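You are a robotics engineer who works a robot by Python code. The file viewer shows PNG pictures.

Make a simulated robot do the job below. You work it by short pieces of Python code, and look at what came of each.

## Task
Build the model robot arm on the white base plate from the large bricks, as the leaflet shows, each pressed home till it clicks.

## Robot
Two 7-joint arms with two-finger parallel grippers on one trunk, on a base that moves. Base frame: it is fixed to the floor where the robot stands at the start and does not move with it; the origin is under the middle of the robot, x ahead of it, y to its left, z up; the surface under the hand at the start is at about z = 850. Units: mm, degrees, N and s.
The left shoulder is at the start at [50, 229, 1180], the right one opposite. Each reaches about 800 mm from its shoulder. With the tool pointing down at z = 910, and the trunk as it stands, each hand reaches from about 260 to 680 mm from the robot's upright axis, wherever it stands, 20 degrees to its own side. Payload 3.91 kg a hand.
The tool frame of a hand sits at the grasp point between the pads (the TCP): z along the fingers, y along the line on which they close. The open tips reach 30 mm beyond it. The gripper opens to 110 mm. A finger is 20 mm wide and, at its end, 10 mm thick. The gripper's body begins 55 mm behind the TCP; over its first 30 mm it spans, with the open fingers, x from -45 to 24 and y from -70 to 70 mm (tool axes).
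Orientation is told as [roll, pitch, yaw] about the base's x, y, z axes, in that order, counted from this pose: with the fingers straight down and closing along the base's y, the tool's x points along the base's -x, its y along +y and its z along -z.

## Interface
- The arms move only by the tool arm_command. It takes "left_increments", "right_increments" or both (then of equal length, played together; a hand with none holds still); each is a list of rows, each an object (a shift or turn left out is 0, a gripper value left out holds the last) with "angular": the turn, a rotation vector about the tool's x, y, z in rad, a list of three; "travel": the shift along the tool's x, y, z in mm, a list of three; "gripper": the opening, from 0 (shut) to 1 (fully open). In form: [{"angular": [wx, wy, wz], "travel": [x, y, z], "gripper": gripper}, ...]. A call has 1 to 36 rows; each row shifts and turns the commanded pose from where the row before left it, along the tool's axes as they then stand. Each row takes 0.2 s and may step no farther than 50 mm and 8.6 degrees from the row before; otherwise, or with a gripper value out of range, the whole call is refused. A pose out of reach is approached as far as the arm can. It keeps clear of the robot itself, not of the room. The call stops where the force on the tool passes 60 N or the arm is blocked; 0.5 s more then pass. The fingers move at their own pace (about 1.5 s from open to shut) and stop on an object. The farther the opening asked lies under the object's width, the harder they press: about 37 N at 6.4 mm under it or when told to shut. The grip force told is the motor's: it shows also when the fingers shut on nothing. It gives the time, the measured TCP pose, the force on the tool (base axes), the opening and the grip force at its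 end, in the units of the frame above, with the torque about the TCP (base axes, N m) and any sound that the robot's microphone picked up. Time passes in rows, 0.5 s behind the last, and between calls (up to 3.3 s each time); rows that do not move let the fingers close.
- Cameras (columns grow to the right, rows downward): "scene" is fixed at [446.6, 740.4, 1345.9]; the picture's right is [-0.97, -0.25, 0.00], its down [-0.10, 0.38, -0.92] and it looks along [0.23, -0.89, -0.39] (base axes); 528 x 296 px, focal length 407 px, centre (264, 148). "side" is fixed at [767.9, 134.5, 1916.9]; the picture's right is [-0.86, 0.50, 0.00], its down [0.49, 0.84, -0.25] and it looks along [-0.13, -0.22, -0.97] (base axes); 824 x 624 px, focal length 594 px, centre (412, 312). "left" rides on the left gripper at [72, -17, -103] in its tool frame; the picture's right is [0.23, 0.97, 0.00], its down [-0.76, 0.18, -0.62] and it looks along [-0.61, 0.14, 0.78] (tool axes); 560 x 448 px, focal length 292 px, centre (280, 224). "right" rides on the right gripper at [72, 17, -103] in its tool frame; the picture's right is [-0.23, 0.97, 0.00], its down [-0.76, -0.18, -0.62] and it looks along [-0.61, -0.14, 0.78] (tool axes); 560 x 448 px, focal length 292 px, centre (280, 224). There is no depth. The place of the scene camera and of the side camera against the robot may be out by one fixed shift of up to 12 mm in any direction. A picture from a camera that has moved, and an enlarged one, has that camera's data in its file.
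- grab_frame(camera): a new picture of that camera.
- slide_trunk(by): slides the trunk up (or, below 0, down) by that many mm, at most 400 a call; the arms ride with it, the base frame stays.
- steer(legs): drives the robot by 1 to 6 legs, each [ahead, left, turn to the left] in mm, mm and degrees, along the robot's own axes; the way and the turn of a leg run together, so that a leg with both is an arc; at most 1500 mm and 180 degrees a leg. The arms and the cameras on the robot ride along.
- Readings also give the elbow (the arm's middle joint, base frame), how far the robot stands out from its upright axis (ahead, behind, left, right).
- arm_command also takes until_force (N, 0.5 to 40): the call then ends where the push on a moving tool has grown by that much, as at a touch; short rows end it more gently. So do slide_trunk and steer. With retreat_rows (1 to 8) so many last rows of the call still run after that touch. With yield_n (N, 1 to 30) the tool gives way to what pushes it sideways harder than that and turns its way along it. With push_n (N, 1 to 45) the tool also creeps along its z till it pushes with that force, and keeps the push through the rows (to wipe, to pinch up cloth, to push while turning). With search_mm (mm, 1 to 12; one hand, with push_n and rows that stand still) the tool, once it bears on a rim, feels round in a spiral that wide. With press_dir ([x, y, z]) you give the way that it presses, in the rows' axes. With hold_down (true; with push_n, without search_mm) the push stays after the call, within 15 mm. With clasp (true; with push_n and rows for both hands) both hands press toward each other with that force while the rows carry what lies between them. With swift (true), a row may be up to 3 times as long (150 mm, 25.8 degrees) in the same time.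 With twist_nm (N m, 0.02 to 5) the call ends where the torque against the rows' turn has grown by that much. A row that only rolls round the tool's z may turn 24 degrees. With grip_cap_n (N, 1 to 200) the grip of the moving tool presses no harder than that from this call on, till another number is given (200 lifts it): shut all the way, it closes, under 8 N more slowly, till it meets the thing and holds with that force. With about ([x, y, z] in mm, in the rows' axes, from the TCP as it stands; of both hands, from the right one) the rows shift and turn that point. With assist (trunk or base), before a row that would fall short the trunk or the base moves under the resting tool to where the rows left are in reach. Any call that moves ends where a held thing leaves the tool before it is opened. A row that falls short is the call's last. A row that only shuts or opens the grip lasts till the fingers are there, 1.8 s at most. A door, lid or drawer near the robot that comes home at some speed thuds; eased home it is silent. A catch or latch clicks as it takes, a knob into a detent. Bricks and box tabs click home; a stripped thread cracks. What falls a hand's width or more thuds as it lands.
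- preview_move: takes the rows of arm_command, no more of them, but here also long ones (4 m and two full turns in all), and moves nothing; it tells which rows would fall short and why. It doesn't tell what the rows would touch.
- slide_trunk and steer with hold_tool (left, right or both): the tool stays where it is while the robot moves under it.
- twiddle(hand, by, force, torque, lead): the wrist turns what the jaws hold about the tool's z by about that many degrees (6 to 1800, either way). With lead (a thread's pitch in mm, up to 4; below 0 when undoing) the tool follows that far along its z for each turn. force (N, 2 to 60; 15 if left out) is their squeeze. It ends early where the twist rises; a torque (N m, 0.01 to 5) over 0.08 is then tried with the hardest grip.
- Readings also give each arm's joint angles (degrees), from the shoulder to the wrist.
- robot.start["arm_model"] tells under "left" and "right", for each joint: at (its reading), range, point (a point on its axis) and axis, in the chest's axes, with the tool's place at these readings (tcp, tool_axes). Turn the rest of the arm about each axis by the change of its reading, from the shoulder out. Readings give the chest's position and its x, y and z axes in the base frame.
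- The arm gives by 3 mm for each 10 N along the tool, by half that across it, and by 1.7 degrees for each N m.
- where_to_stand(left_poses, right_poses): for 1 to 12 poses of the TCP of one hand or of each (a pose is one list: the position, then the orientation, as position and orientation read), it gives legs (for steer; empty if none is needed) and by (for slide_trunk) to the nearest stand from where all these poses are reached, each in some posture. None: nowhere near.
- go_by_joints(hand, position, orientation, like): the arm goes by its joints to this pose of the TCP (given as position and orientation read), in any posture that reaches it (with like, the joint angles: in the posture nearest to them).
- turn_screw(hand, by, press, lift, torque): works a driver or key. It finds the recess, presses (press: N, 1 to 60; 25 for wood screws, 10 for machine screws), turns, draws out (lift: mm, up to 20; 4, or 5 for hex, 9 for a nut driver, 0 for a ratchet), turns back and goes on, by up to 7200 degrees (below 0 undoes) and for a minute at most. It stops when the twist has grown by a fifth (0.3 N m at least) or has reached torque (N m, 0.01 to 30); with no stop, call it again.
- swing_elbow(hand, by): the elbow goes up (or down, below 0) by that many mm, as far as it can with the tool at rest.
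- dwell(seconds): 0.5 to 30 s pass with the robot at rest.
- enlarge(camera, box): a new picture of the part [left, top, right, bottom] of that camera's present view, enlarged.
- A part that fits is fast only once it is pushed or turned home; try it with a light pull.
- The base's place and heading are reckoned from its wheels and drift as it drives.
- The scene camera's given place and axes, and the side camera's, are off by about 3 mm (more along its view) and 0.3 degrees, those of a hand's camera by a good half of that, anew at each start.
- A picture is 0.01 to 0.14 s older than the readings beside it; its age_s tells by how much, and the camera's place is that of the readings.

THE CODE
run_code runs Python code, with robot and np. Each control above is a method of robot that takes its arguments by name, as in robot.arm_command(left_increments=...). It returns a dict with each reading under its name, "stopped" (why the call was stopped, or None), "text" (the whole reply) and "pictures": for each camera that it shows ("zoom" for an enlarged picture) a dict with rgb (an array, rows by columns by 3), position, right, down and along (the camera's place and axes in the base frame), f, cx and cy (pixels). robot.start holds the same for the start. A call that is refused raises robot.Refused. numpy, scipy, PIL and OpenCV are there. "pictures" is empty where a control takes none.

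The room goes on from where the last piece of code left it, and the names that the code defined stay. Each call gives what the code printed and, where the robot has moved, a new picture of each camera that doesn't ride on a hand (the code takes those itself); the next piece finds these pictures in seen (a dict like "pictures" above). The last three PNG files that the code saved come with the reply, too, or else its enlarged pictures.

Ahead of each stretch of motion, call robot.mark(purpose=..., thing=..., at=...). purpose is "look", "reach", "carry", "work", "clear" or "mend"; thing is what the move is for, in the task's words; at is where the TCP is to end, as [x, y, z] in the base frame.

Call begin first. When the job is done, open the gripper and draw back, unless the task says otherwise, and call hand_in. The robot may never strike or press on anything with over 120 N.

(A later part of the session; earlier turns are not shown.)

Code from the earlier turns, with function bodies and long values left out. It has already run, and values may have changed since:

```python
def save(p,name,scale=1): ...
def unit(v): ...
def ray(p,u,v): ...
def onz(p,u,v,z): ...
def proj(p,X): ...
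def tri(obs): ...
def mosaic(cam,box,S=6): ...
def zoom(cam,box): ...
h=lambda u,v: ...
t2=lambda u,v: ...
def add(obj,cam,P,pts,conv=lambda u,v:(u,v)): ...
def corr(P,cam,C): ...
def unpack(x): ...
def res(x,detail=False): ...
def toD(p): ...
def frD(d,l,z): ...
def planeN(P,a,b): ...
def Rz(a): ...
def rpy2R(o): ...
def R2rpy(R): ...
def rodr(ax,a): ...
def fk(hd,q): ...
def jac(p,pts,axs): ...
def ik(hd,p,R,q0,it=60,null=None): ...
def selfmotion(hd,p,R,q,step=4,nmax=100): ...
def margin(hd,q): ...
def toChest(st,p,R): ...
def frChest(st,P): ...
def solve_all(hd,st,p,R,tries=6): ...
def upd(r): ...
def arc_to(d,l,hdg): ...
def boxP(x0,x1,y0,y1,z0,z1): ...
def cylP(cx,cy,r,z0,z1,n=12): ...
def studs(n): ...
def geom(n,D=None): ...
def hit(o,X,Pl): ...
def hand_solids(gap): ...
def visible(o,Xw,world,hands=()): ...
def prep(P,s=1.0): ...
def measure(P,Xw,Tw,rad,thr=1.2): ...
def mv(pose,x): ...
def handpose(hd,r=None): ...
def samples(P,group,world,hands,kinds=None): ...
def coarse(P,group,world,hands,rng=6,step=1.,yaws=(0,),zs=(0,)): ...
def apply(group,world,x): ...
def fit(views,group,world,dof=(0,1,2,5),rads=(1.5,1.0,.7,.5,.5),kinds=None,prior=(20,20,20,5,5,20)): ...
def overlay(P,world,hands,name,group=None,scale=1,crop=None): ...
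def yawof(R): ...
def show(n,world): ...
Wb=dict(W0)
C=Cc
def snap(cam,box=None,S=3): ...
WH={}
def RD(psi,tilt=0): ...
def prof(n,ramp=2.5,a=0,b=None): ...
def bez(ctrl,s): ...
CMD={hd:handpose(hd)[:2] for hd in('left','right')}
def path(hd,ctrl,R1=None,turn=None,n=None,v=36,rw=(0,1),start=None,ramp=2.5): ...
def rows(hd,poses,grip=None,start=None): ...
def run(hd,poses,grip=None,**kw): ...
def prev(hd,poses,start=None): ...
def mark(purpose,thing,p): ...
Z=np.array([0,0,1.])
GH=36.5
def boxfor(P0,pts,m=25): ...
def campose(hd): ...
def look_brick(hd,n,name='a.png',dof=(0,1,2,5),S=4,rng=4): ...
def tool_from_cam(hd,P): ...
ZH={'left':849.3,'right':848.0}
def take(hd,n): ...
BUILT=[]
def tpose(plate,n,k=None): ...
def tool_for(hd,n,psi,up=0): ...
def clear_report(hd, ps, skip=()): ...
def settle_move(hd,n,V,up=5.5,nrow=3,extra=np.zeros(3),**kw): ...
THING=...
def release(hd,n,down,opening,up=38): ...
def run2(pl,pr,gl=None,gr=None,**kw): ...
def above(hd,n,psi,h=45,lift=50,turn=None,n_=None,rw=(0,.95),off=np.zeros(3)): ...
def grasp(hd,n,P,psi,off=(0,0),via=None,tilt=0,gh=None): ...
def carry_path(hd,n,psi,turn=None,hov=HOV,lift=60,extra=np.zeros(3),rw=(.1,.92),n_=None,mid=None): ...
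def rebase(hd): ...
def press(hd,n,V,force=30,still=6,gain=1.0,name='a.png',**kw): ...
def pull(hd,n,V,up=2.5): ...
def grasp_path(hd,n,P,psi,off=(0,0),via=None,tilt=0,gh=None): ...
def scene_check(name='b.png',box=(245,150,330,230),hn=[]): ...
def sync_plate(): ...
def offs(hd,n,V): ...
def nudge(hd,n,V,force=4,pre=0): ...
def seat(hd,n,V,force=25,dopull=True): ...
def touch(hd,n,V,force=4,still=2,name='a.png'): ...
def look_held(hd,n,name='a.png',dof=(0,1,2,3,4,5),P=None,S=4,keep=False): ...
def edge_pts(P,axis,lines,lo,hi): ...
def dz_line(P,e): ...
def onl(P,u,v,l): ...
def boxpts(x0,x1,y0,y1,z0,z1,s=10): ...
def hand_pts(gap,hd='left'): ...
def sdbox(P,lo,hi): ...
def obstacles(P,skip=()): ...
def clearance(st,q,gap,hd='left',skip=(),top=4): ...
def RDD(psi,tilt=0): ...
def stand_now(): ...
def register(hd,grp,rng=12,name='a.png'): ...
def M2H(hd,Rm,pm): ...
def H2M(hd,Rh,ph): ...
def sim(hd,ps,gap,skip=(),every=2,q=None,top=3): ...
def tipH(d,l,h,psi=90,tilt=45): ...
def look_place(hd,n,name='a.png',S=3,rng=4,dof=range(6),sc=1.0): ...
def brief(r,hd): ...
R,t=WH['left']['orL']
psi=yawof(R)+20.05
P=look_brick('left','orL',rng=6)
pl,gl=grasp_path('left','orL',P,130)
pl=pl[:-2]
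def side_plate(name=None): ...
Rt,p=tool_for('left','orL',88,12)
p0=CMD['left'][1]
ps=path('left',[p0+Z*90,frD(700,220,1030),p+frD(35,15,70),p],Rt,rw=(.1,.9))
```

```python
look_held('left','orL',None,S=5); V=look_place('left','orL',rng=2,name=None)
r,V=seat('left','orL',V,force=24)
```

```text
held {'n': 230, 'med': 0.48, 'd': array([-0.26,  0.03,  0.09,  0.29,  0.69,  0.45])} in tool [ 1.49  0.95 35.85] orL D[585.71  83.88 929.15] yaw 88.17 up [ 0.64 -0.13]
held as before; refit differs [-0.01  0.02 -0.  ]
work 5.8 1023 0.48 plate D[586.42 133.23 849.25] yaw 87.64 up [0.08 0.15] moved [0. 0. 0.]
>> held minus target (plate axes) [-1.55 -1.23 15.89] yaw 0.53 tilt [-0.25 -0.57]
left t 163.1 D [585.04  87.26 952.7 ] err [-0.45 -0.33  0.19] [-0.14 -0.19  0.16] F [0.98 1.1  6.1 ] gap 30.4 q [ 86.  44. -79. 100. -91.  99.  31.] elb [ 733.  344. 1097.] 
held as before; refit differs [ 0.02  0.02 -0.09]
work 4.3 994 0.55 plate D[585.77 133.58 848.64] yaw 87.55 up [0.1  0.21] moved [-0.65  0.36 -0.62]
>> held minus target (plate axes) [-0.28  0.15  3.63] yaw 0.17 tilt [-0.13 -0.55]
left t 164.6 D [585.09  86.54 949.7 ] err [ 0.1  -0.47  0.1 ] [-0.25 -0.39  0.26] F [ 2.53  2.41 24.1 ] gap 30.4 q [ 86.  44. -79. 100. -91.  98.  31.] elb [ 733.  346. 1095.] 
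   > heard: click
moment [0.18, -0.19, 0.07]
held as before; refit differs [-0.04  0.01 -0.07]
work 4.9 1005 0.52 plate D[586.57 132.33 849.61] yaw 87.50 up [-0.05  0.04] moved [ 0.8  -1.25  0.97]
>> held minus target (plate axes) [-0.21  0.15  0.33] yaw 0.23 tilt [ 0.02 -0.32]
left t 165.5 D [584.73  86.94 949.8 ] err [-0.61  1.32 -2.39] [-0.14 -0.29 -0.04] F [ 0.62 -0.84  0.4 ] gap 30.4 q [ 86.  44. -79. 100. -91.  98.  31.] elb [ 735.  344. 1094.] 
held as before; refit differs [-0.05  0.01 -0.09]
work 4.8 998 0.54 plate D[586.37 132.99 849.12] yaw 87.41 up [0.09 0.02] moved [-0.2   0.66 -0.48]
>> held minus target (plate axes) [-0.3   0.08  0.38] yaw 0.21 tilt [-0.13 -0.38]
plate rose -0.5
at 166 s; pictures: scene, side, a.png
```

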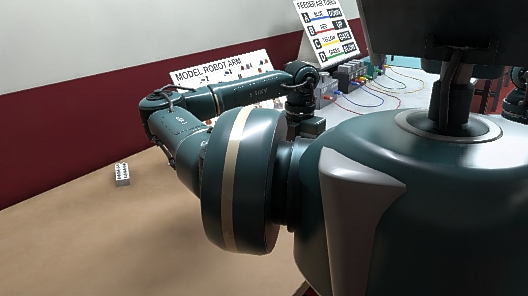

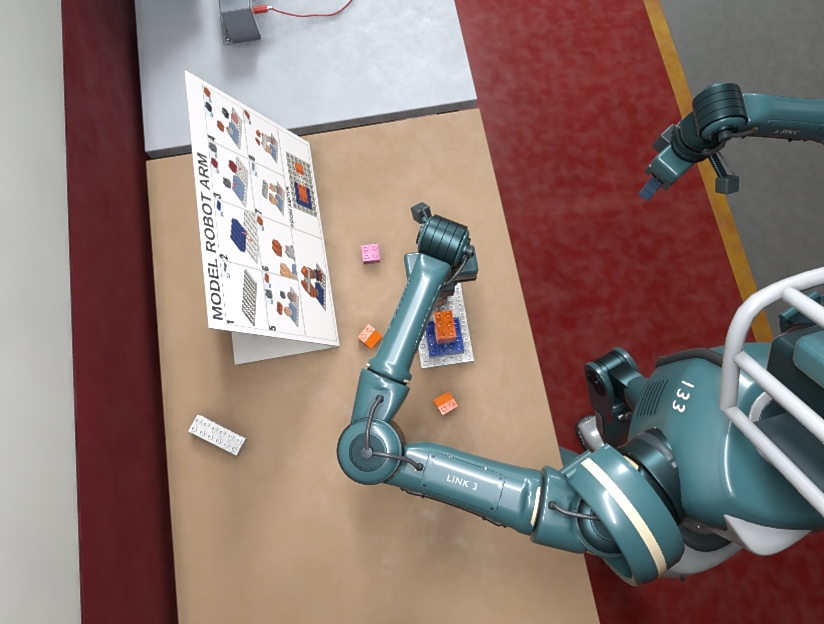

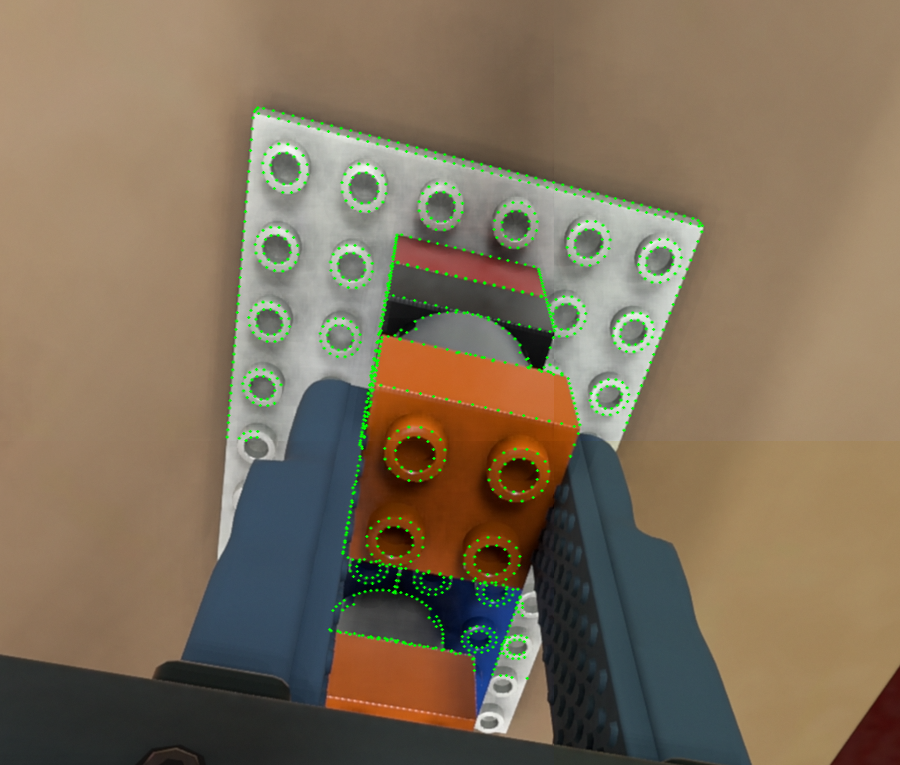

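```python
R0_,p0=CMD['left']; mark('work',THING['orL'],p0+Z*2.5); z0=V[1]['plate'][1][2]
r=run('left',[(R0_,p0+Z*2.5)]*2); V=look_place('left','orL',rng=2); print('rose',V[1]['plate'][1][2]-z0)
```

```text
left t 166.2 D [585.49  86.9  953.5 ] err [ 0.15  1.28 -1.19] [-0.13 -0.09  0.16] F [-0.76  0.04 -0.8 ] gap 30.4 q [ 86.  44. -79. 100. -91.  99.  31.] elb [ 737.  345. 1098.] 
held as before; refit differs [-0.04  0.03 -0.07]
work 4.2 1003 0.53 plate D[586.92 132.94 851.15] yaw 87.50 up [0.26 0.14] moved [ 0.55 -0.05  2.02]
>> held minus target (plate axes) [-0.3   0.1   0.36] yaw 0.2 tilt [-0.14 -0.35]
rose 2.0248307252564928
at 166 s; pictures: scene, side, a.png
```

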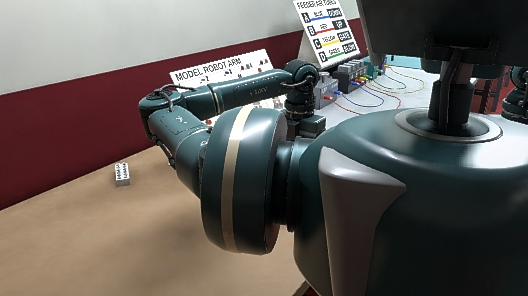

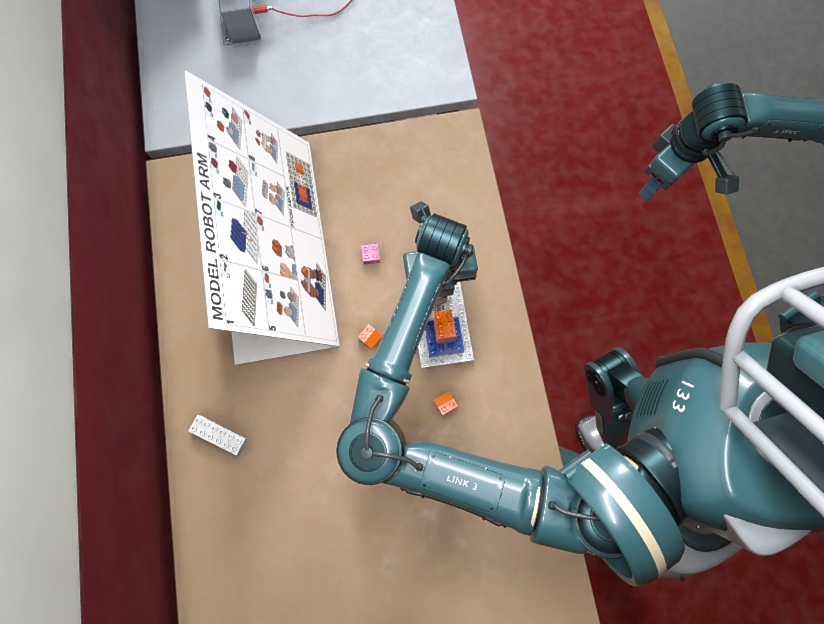

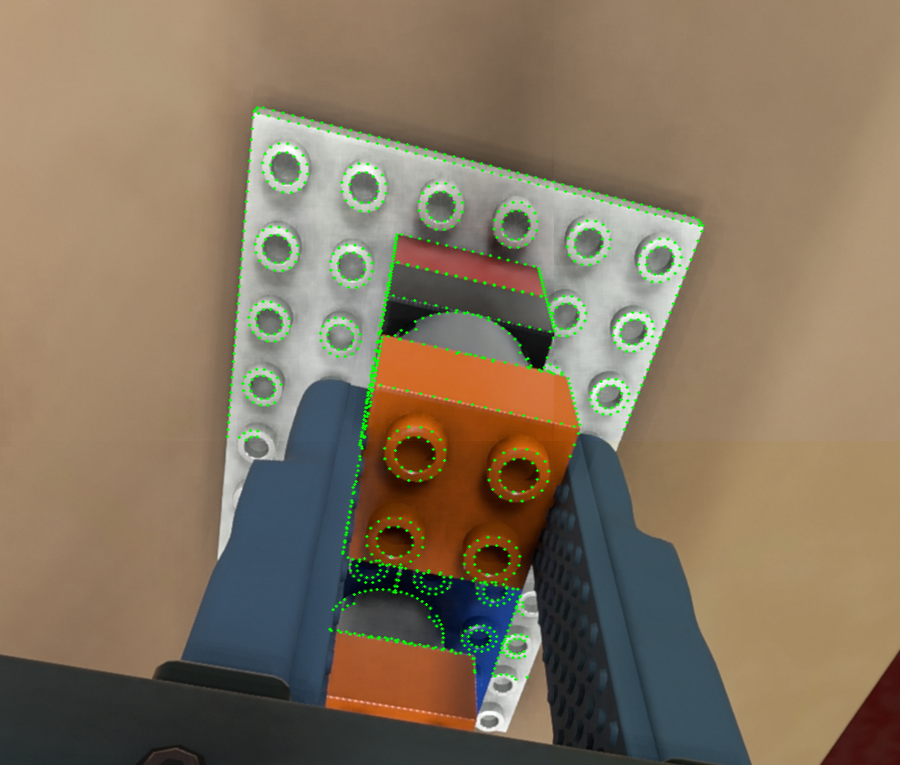

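```python
r=release('left','orL',2.2,54,up=36)
rebase('left'); R,t=WH['left']['white']; psi=yawof(R)+20.05; p=np.array([t[0],t[1],ZH['left']+GH+45]); p0=CMD['left'][1]
pl=path('left',[p0+frD(90,90,30),frD(760,330,1000),p+frD(-70,50,50),p],RD(psi),rw=(.1,.9)); sim('left',pl,54,['white'])
prev('left',pl+path('left',[p-Z*46],start=pl[-1],n=4))
```

```text
left t 168.4 D [585.29  86.29 986.6 ] err [-0.05  0.67 -1.89] [-0.13 -0.09  0.16] F [0.25 1.37 0.3 ] gap 54.2 q [ 90.  44. -77.  99. -88. 102.  31.] elb [ 734.  341. 1109.] 
0 True [593.  93. 988.] [ 90.  45. -77.  99. -87. 103.  30.] [(21, 'finger', 'model'), (106, 'body', 'model'), (108, 'finger', 'table')]
2 True [633. 138. 998.] [ 90.  55. -75. 105. -85. 104.  29.] [(30, 'finger', 'model'), (98, 'finger', 'slope1'), (115, 'body', 'model')]
4 True [ 679.  187. 1001.] [ 90.  67. -74. 110. -84. 105.  31.] [(39, 'finger', 'model'), (101, 'finger', 'slope1'), (118, 'finger', 'board')]
6 True [ 731.  232. 1000.] [ 89.  77. -73. 110. -84. 105.  30.] [(83, 'finger', 'model'), (99, 'cam', 'board'), (99, 'cam', 'strut')]
8 True [788. 266. 994.] [ 88.  84. -74. 104. -86. 104.  26.] [(69, 'cam', 'board'), (114, 'finger', 'table'), (121, 'finger', 'board')]
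10 True [852. 287. 984.] [ 87.  86. -75.  93. -89. 102.  22.] [(69, 'cam', 'board'), (103, 'body', 'board'), (104, 'finger', 'table')]
12 True [918. 290. 969.] [ 86.  82. -76.  77. -93. 100.  18.] [(78, 'body', 'board'), (89, 'finger', 'table'), (97, 'cam', 'board')]
14 True [980. 275. 948.] [ 86.  71. -77.  53. -97.  97.  13.] [(43, 'cam', 'wall'), (68, 'finger', 'table'), (73, 'wrist', 'wall')]
16 True [1010.  259.  931.] [ 87.  61. -78.  32. -99.  94.   2.] [(13, 'cam', 'wall'), (46, 'wrist', 'wall'), (47, 'body', 'wall')]
preview 21 every row is in reach
at 168 s; pictures: scene, side
```

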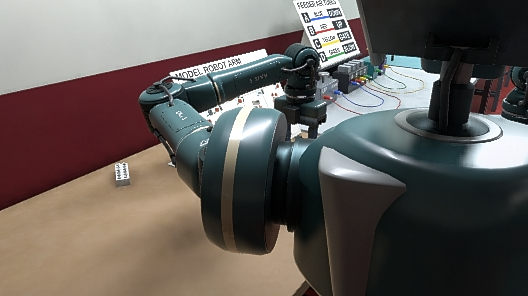

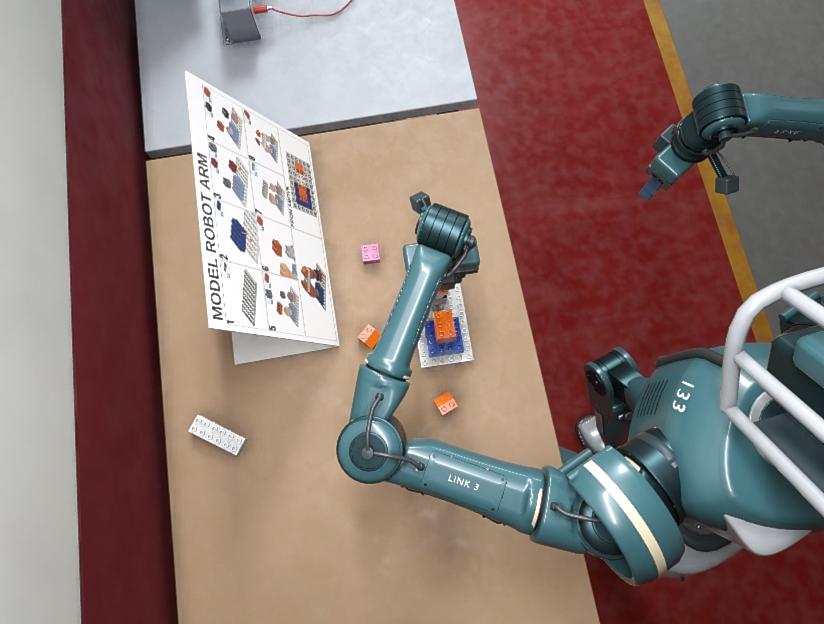

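```python
p=p+R[:,0]*10
pl=path('left',[p0+frD(90,90,30),frD(760,330,1000),p+frD(-70,50,50),p],RD(psi),rw=(.1,.9))
mark('reach',THING['white'],pl[-1][1]); r=run('left',pl)
P=look_brick('left','white',rng=6,S=3)
save(zoom('side',[110,330,330,520]),'c.png')
```

```text
left t 172.3 D [1002.91  265.64  929.9 ] err [ 1.14  0.44 -1.2 ] [ 0.16 -0.12 -0.07] F [ 0.7  -0.17 -0.2 ] gap 54.2 q [ 84.  65. -75.  40. -99.  94.   6.] elb [ 767.  453. 1101.] 
4.6 {'n': 556, 'med': 0.72, 'd': array([-0.45,  0.31, -0.18,  0.  ,  0.  ,  0.06])} white D[1010.24  259.76  849.42] yaw 143.79 up [0. 0.] moved [ 0.41  0.48 -0.18]
at 172 s; pictures: scene, side, a.png, c.png
```

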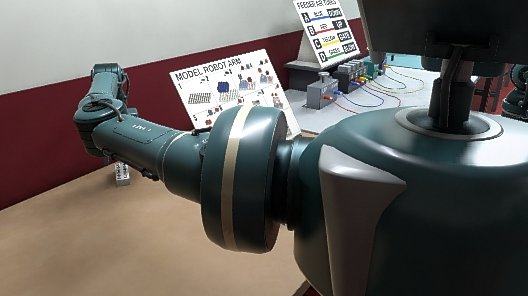

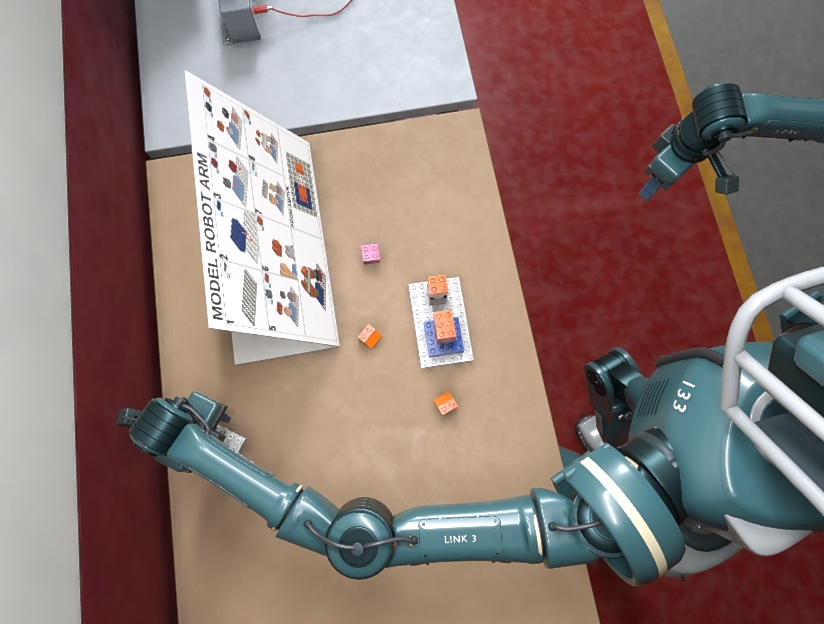

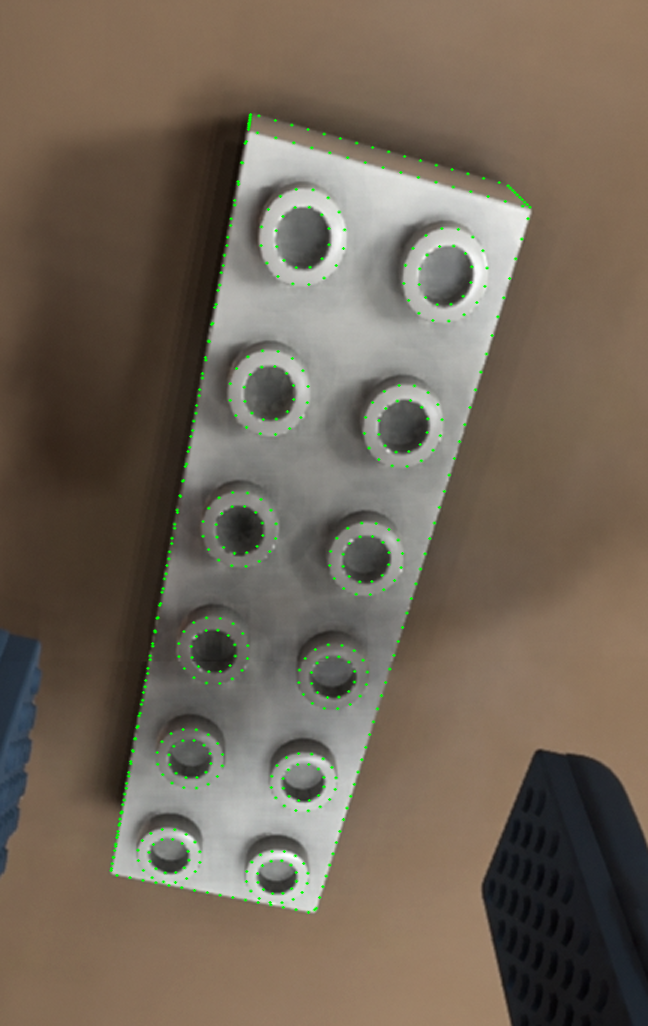

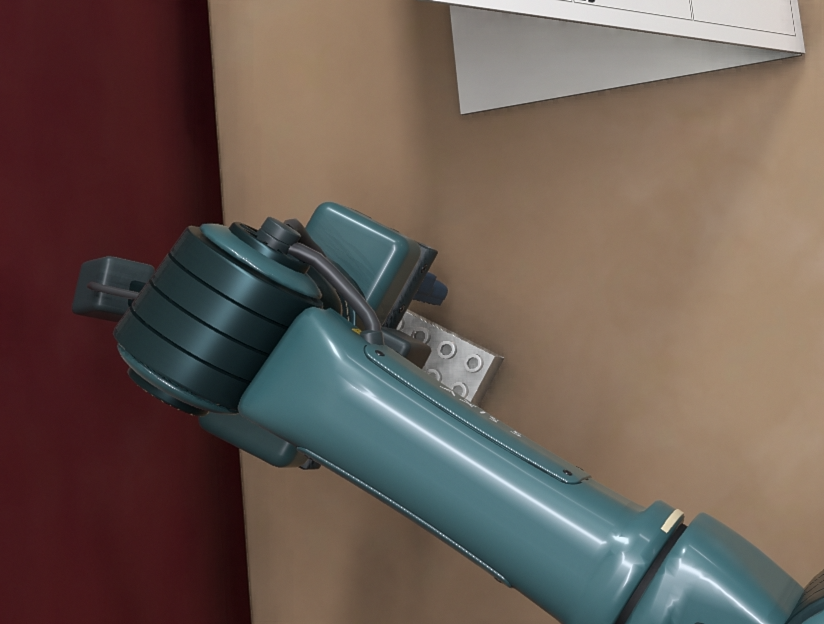

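```python
zc=corr(zoom('side',[110,330,330,520]),'side',C); dcam=toD(onz(zc,72,308,1040))[0]; print('camera corner d',dcam)
assert dcam+8<1114
pl,gl=grasp_path('left','white',P,144); pl=pl[:-2]
mark('reach',THING['white'],pl[-1][1]); r=run('left',pl,gl)
look_held('left','white','b.png',S=3)
sync_plate(); rebase('left')
Rt,p=tool_for('left','white',88,13); p0=CMD['left'][1]
ps=path('left',[p0+frD(-20,15,90),frD(790,380,1010),p+frD(30,30,50),p],Rt,rw=(.15,.85)); sim('left',ps,32,['white'],every=2); print(toD(p))
```

```text
camera corner d 1094.4248002323295
left t 174.4 D [1008.37  259.43  887.7 ] err [-0.53  0.09 -0.08] [ 0.02 -0.14 -0.21] F [ 0.2   0.61 -0.2 ] gap 30.7 q [ 80.  62. -75.  34. -98.  89.   3.] elb [ 764.  433. 1084.] 
held {'n': 451, 'med': 0.64, 'd': array([-0.36,  0.41, -1.17, -0.16, -0.09,  0.05])} in tool [ 0.72  0.91 38.37] white D[1010.9   260.11  848.38] yaw 143.54 up [-0.32 -0.04]
side 2728 0.55 plate D[586.36 137.37 847.08] yaw 88.49 up [0. 0.]
plate shift [ 0.02 -0.77  0.  ] -0.1
0 True [1008.  263.  897.] [ 81.  63. -75.  35. -98.  90.   4.] [(15, 'cam', 'wall'), (17, 'finger', 'table'), (48, 'wrist', 'wall')]
2 True [968. 280. 941.] [ 82.  75. -73.  59. -96.  96.  16.] [(55, 'cam', 'wall'), (61, 'finger', 'table'), (75, 'body', 'board')]
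4 True [906. 289. 970.] [ 83.  83. -72.  80. -93. 100.  19.] [(78, 'body', 'board'), (88, 'cam', 'board'), (91, 'finger', 'table')]
6 True [840. 283. 990.] [ 84.  86. -71.  96. -89. 103.  22.] [(63, 'cam', 'board'), (110, 'finger', 'table'), (112, 'body', 'board')]
8 True [ 776.  263. 1002.] [ 85.  84. -69. 106. -86. 105.  24.] [(75, 'cam', 'board'), (115, 'cam', 'strut'), (123, 'finger', 'table')]
10 True [ 715.  231. 1009.] [ 86.  76. -69. 112. -84. 107.  27.] [(83, 'finger', 'model'), (122, 'body', 'board'), (122, 'finger', 'slope1')]
12 True [ 660.  189. 1010.] [ 87.  65. -69. 113. -84. 107.  28.] [(44, 'finger', 'model'), (113, 'finger', 'slope1'), (127, 'body', 'model')]
14 True [ 611.  142. 1001.] [ 87.  54. -71. 109. -86. 106.  31.] [(34, 'finger', 'model'), (115, 'finger', 'slope1'), (119, 'body', 'model')]
16 True [588. 117. 984.] [ 86.  48. -73. 106. -88. 104.  34.] [(17, 'finger', 'model'), (102, 'body', 'model'), (104, 'finger', 'table')]
[587.82 116.51 984.05]
at 174 s; pictures: scene, side, b.png
```

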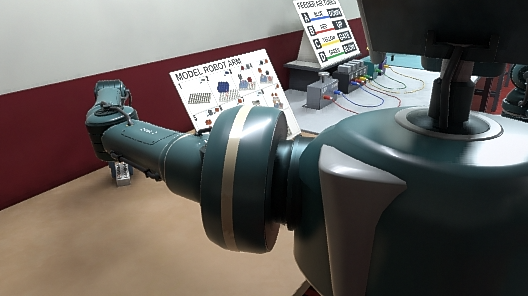

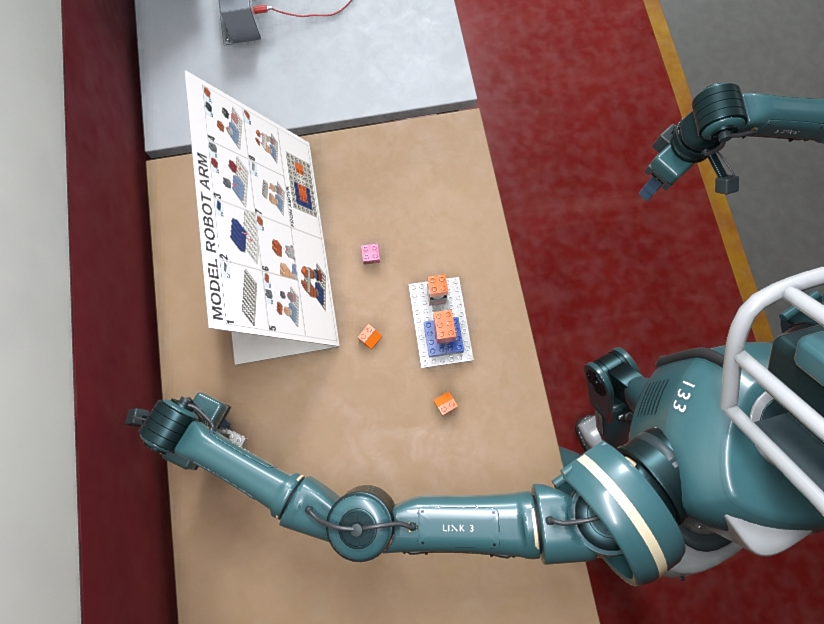

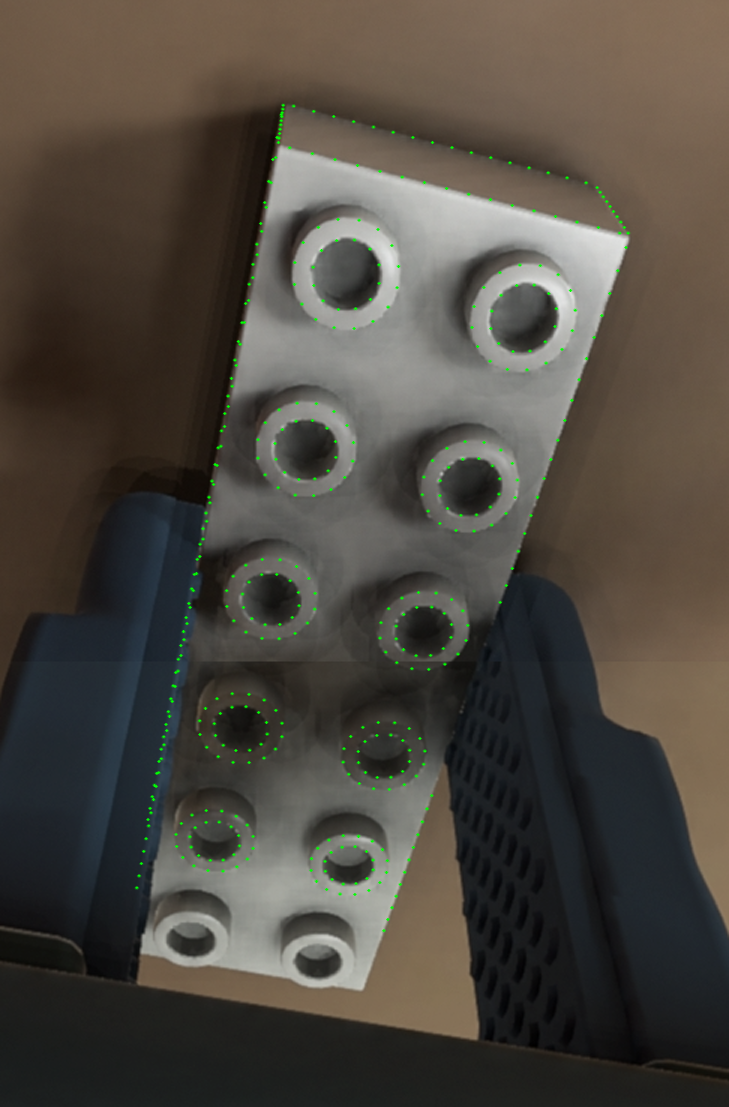

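```python
def hand_solids(gap):
    g=gap/2-0.5
    return [boxP(-11,11,g,g+11,8,30.5),boxP(-11,11,-g-11,-g,8,30.5),boxP(-12,12,g,g+18,-60,8),boxP(-12,12,-g-18,-g,-60,8),boxP(-45,24.5,-85,85,-130,-55)]
mark('carry',THING['white'],ps[-1][1]); r=run('left',ps)
look_held('left','white',None,S=4)
V=look_place('left','white',rng=5,sc=1.4)
```

```text
left t 178.2 D [586.23 116.97 986.1 ] err [-1.59  0.46  2.05] [ 0.01  0.01 -0.01] F [ 0.35  1.09 -0.6 ] gap 30.7 q [ 88.  48. -75. 106. -87. 103.  34.] elb [ 745.  362. 1106.] 
held {'n': 517, 'med': 0.58, 'd': array([-0.  , -0.12,  0.06, -0.01,  0.15,  0.04])} in tool [ 0.83  0.86 38.31] white D[585.31 114.94 946.37] yaw 87.59 up [ 0.11 -0.  ]
held as before; refit differs [ 0.03  0.05 -0.02]
work 4.9 952 0.6 plate D[586.27 131.24 849.43] yaw 87.56 up [-0.29  0.17] moved [-1.3  -0.7  -0.17]
>> held minus target (plate axes) [-0.6  -0.24 13.81] yaw 0.04 tilt [-0.16 -0.41]
at 178 s; pictures: scene, side, a.png
```

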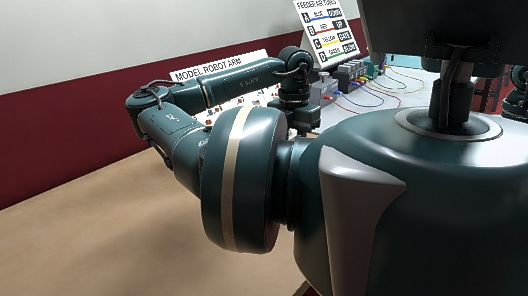

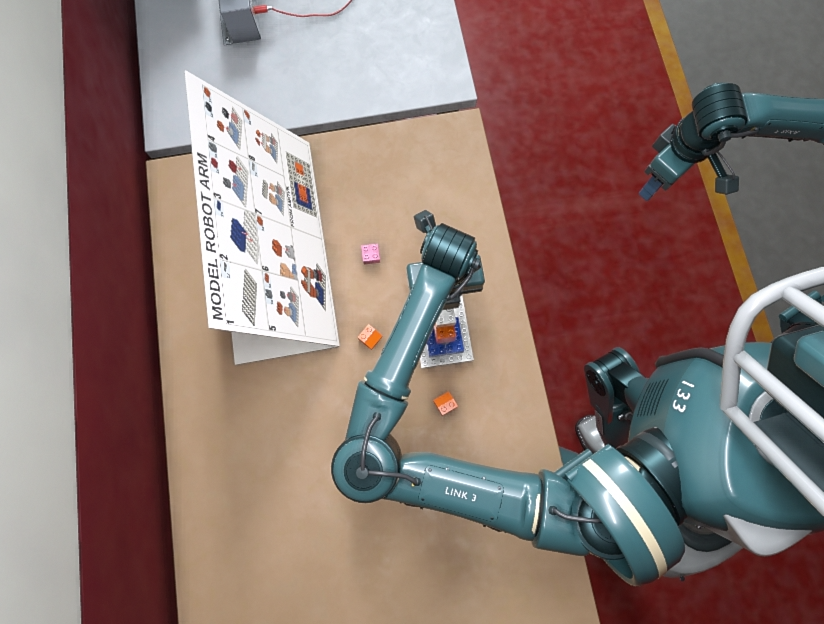

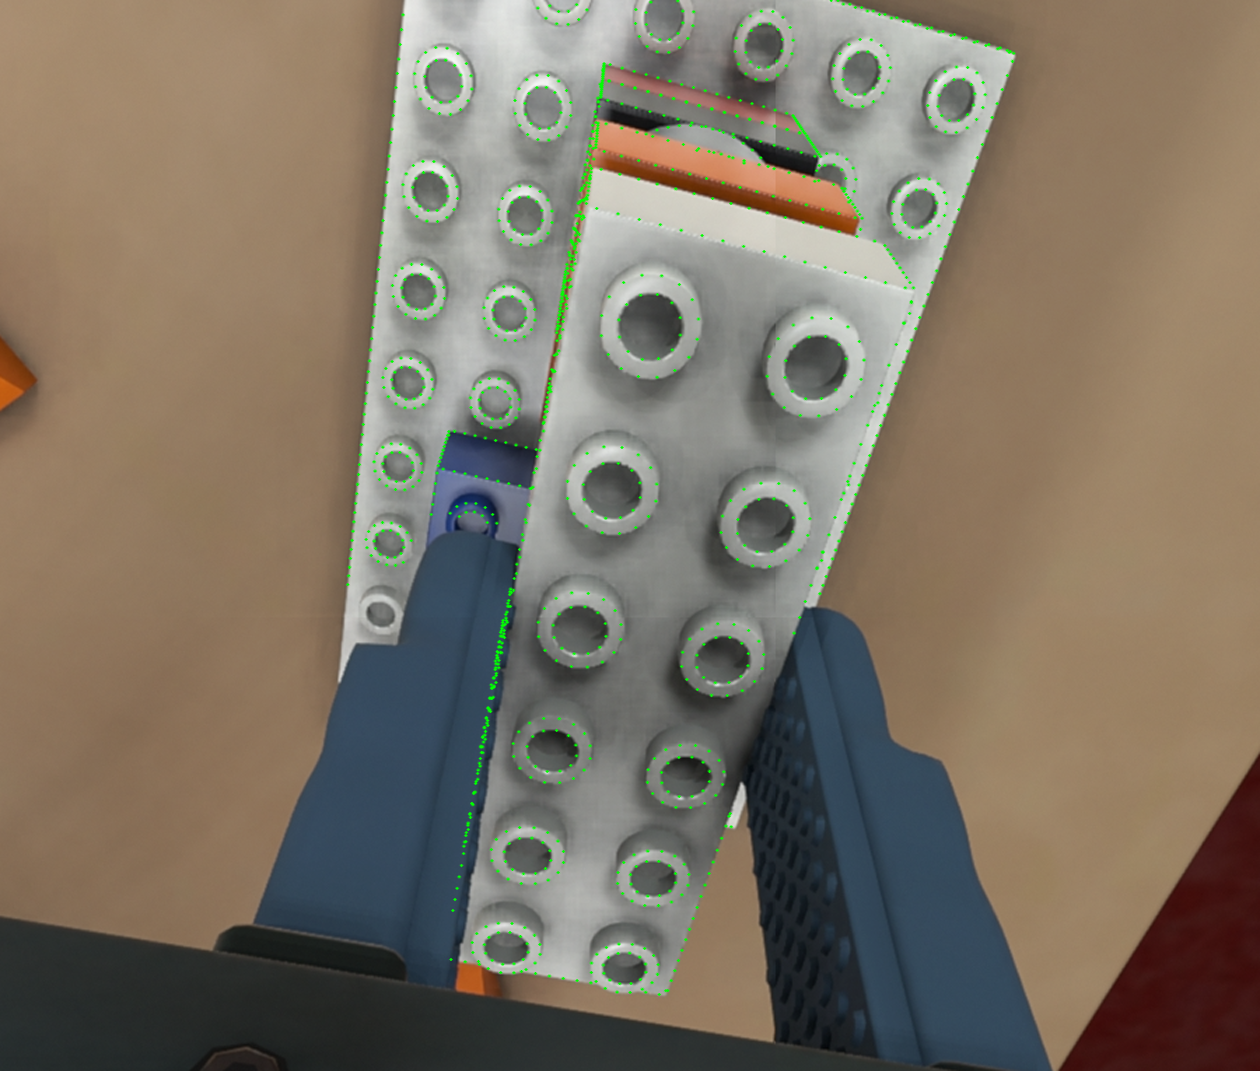

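```python
r,V=seat('left','white',V,force=32,dopull=False)
save(snap('scene',(270,115,330,175),6),'b.png',2)
```

```text
left t 179.2 D [584.29 117.33 975.6 ] err [-3.29  0.24 -1.64] [-0.29 -0.07  0.13] F [ 1.59 -0.27  3.2 ] gap 30.7 q [ 87.  48. -76. 107. -88. 102.  34.] elb [ 743.  365. 1103.] 
held as before; refit differs [-0.04  0.03  0.08]
work 5.0 999 0.55 plate D[585.5  132.62 850.04] yaw 87.62 up [-0.06  0.1 ] moved [-0.77  1.38  0.61]
>> held minus target (plate axes) [-0.21 -0.03  3.74] yaw 0.01 tilt [ 0.01 -0.05]
left t 180.6 D [585.26 117.58 971.1 ] err [-0.27  0.3  -2.76] [-0.5  -0.26  0.03] F [ 2.23  2.94 33.2 ] gap 30.7 q [ 86.  48. -76. 107. -89. 102.  34.] elb [ 742.  364. 1100.] 
   > heard: click
moment [0.17, -0.11, -0.01]
held as before; refit differs [-0.12  0.03  0.02]
work 4.3 1035 0.57 plate D[586.14 131.96 848.34] yaw 87.65 up [-0.09  0.14] moved [ 0.64 -0.66 -1.7 ]
>> held minus target (plate axes) [-0.23 -0.09  0.25] yaw -0.01 tilt [0.42 0.08]
at 181 s; pictures: scene, side, a.png, b.png
```

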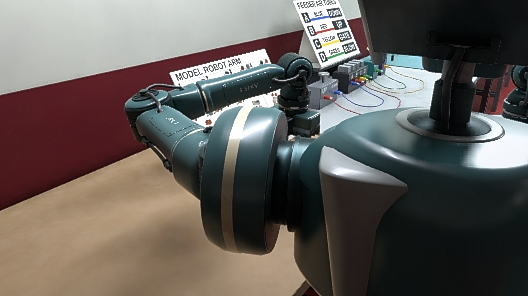

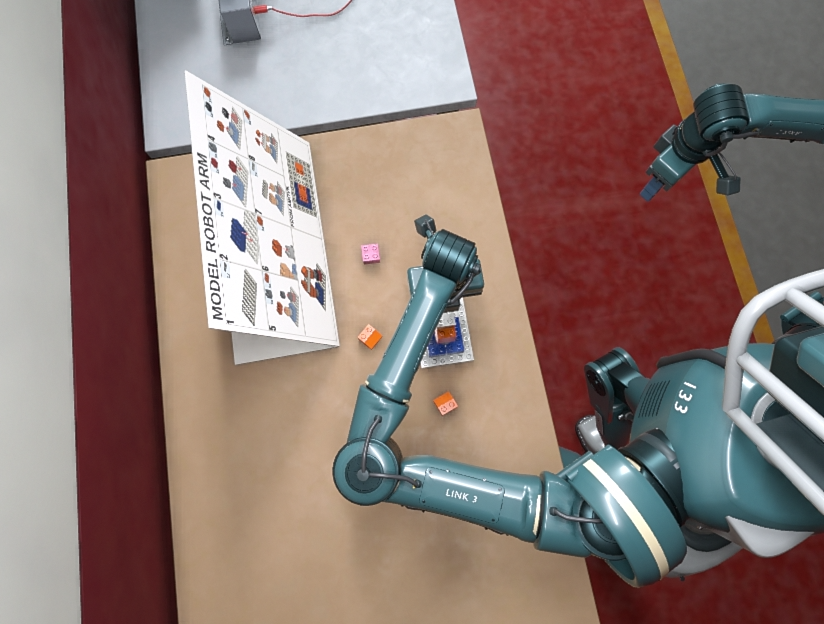

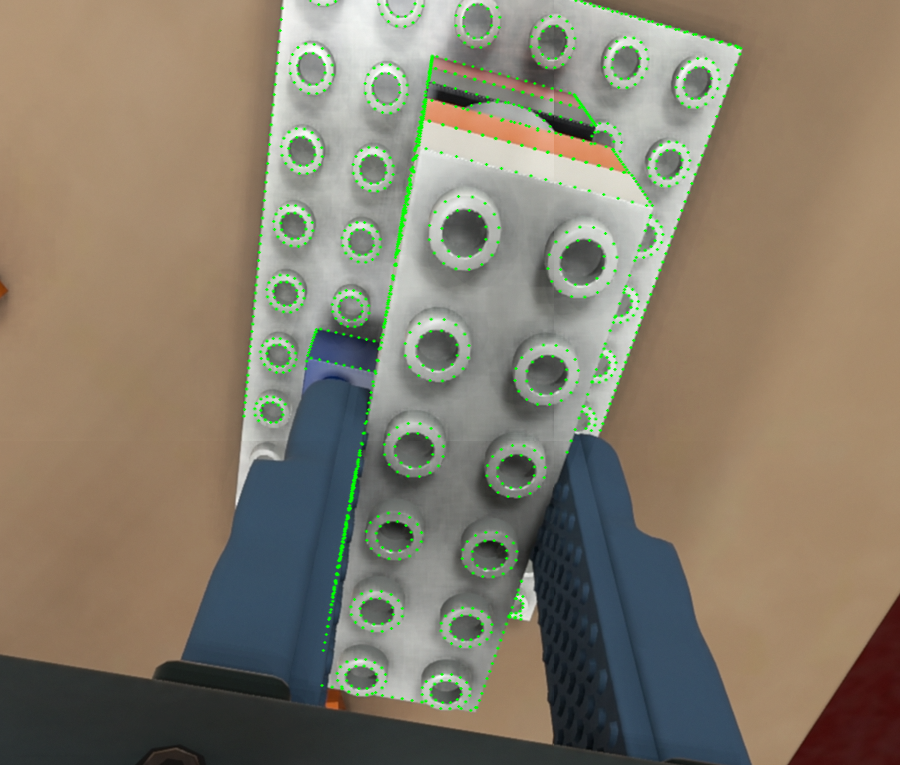

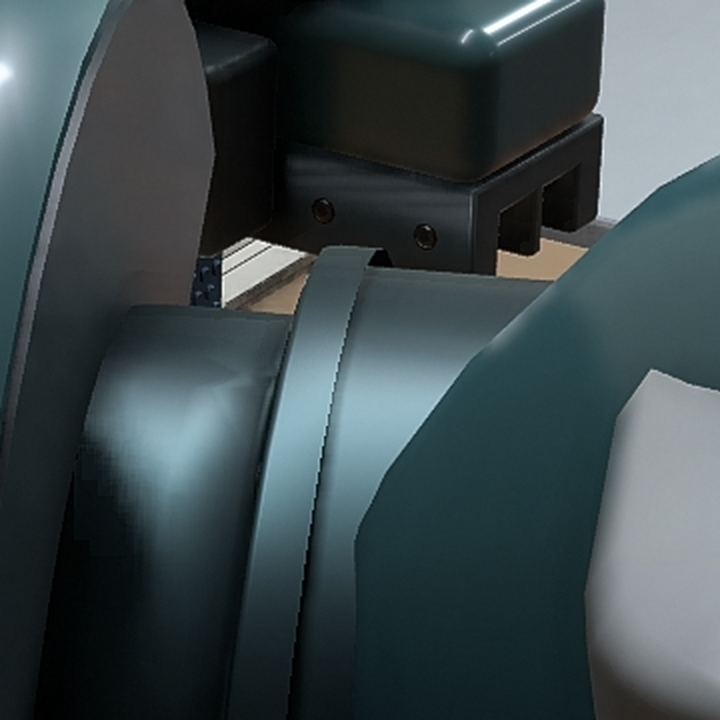

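```python
V=pull('left','white',V,up=3.5); overlay(V[0],V[1],[(V[2][0],V[2][1],32)],'a.png')
```

```text
left t 181.7 D [586.01 116.68 973.4 ] err [-0.11 -0.25 -0.12] [0.02 0.11 0.03] F [ 0.56 -0.65 -1.1 ] gap 30.7 q [ 87.  48. -76. 107. -89. 102.  34.] elb [ 741.  363. 1098.] 
held as before; refit differs [-0.11  0.04  0.02]
work 4.4 1035 0.6 plate D[585.5  133.21 851.19] yaw 87.61 up [ 0.05 -0.37] moved [-0.63  1.25  2.85]
>> held minus target (plate axes) [-0.24 -0.1   0.33] yaw -0.02 tilt [0.33 0.04]
plate rose 2.8
at 182 s; pictures: scene, side, a.png
```

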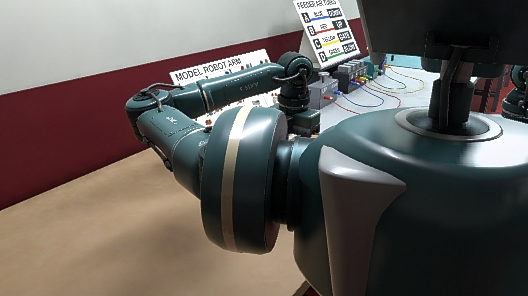

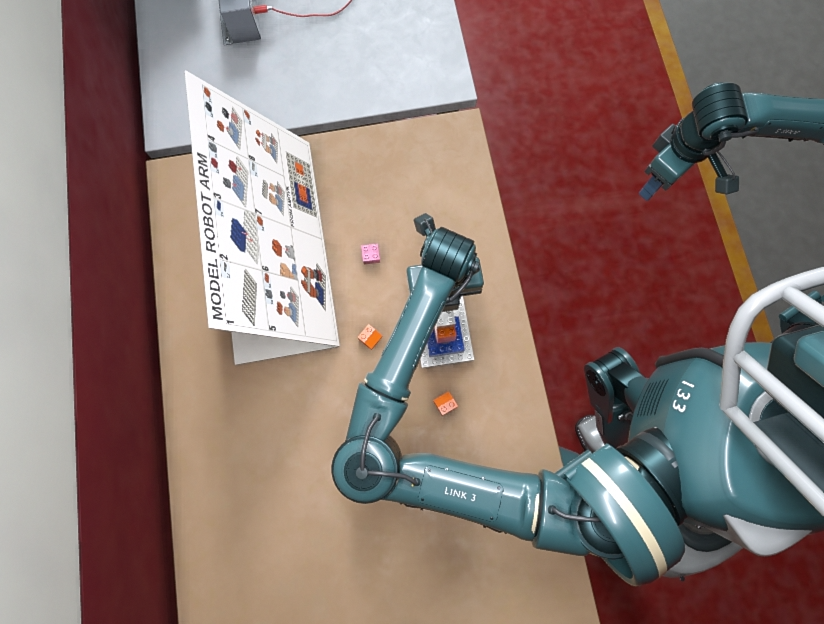

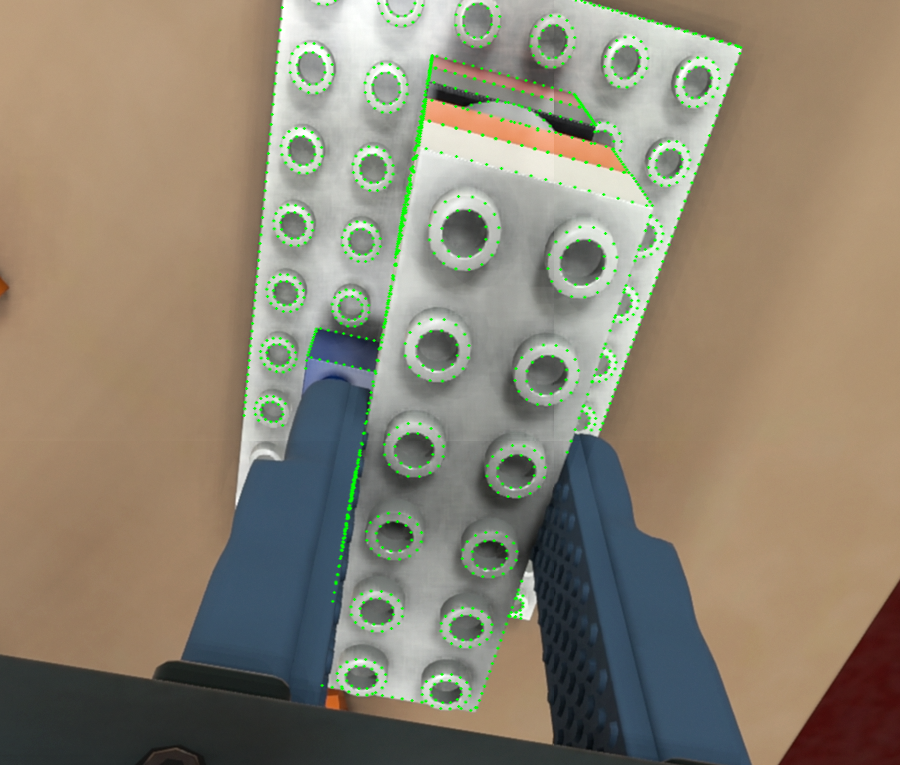

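```python
r=release('left','white',2.5,54,up=36)
rebase('left'); R,t=WH['left']['slope1']; psi=yawof(R)+20.05; p=np.array([t[0],t[1],ZH['left']+GH+45]); p0=CMD['left'][1]
pl=path('left',[p0+frD(70,15,10),p+frD(-5,0,55),p],RD(psi),rw=(0,.95)); sim('left',pl,54,['slope1'],every=1); sim('left',[(pl[-1][0],p-Z*47)],54,['slope1'],top=5)
```

```text
left t 183.7 D [ 586.47  116.31 1007.8 ] err [ 0.34 -0.61  0.78] [-0.08  0.12  0.03] F [ 0.35 -0.09 -0.3 ] gap 54.4 q [ 93.  48. -78. 105. -84. 104.  34.] elb [ 746.  362. 1122.] 
0 True [ 597.  118. 1007.] [ 93.  49. -78. 105. -84. 104.  36.] [(21, 'finger', 'model'), (106, 'body', 'model'), (127, 'finger', 'table')]
1 True [ 623.  124. 1008.] [ 94.  52. -78. 103. -84. 104.  39.] [(21, 'finger', 'model'), (106, 'body', 'model'), (128, 'finger', 'table')]
2 True [ 655.  129. 1002.] [ 93.  56. -78. 101. -85. 104.  41.] [(16, 'finger', 'model'), (101, 'body', 'model'), (123, 'finger', 'table')]
3 True [685. 133. 989.] [ 92.  58. -79.  99. -87. 102.  43.] [(26, 'finger', 'model'), (87, 'body', 'model'), (100, 'finger', 'board')]
4 True [708. 136. 966.] [ 89.  61. -80.  97. -89.  99.  47.] [(44, 'finger', 'model'), (65, 'body', 'model'), (70, 'finger', 'board')]
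5 True [718. 137. 941.] [ 87.  61. -81.  96. -91.  96.  52.] [(46, 'body', 'model'), (51, 'finger', 'board'), (56, 'finger', 'model')]
6 True [720. 137. 931.] [ 86.  62. -82.  96. -92.  95.  53.] [(39, 'body', 'model'), (45, 'finger', 'board'), (51, 'finger', 'table')]
0 True [720. 137. 884.] [ 81.  62. -84.  96. -95.  89.  53.] [(5, 'finger', 'table'), (24, 'finger', 'board'), (25, 'finger', 'foot'), (26, 'body', 'model'), (28, 'cam', 'board')]
at 184 s; pictures: scene, side
```

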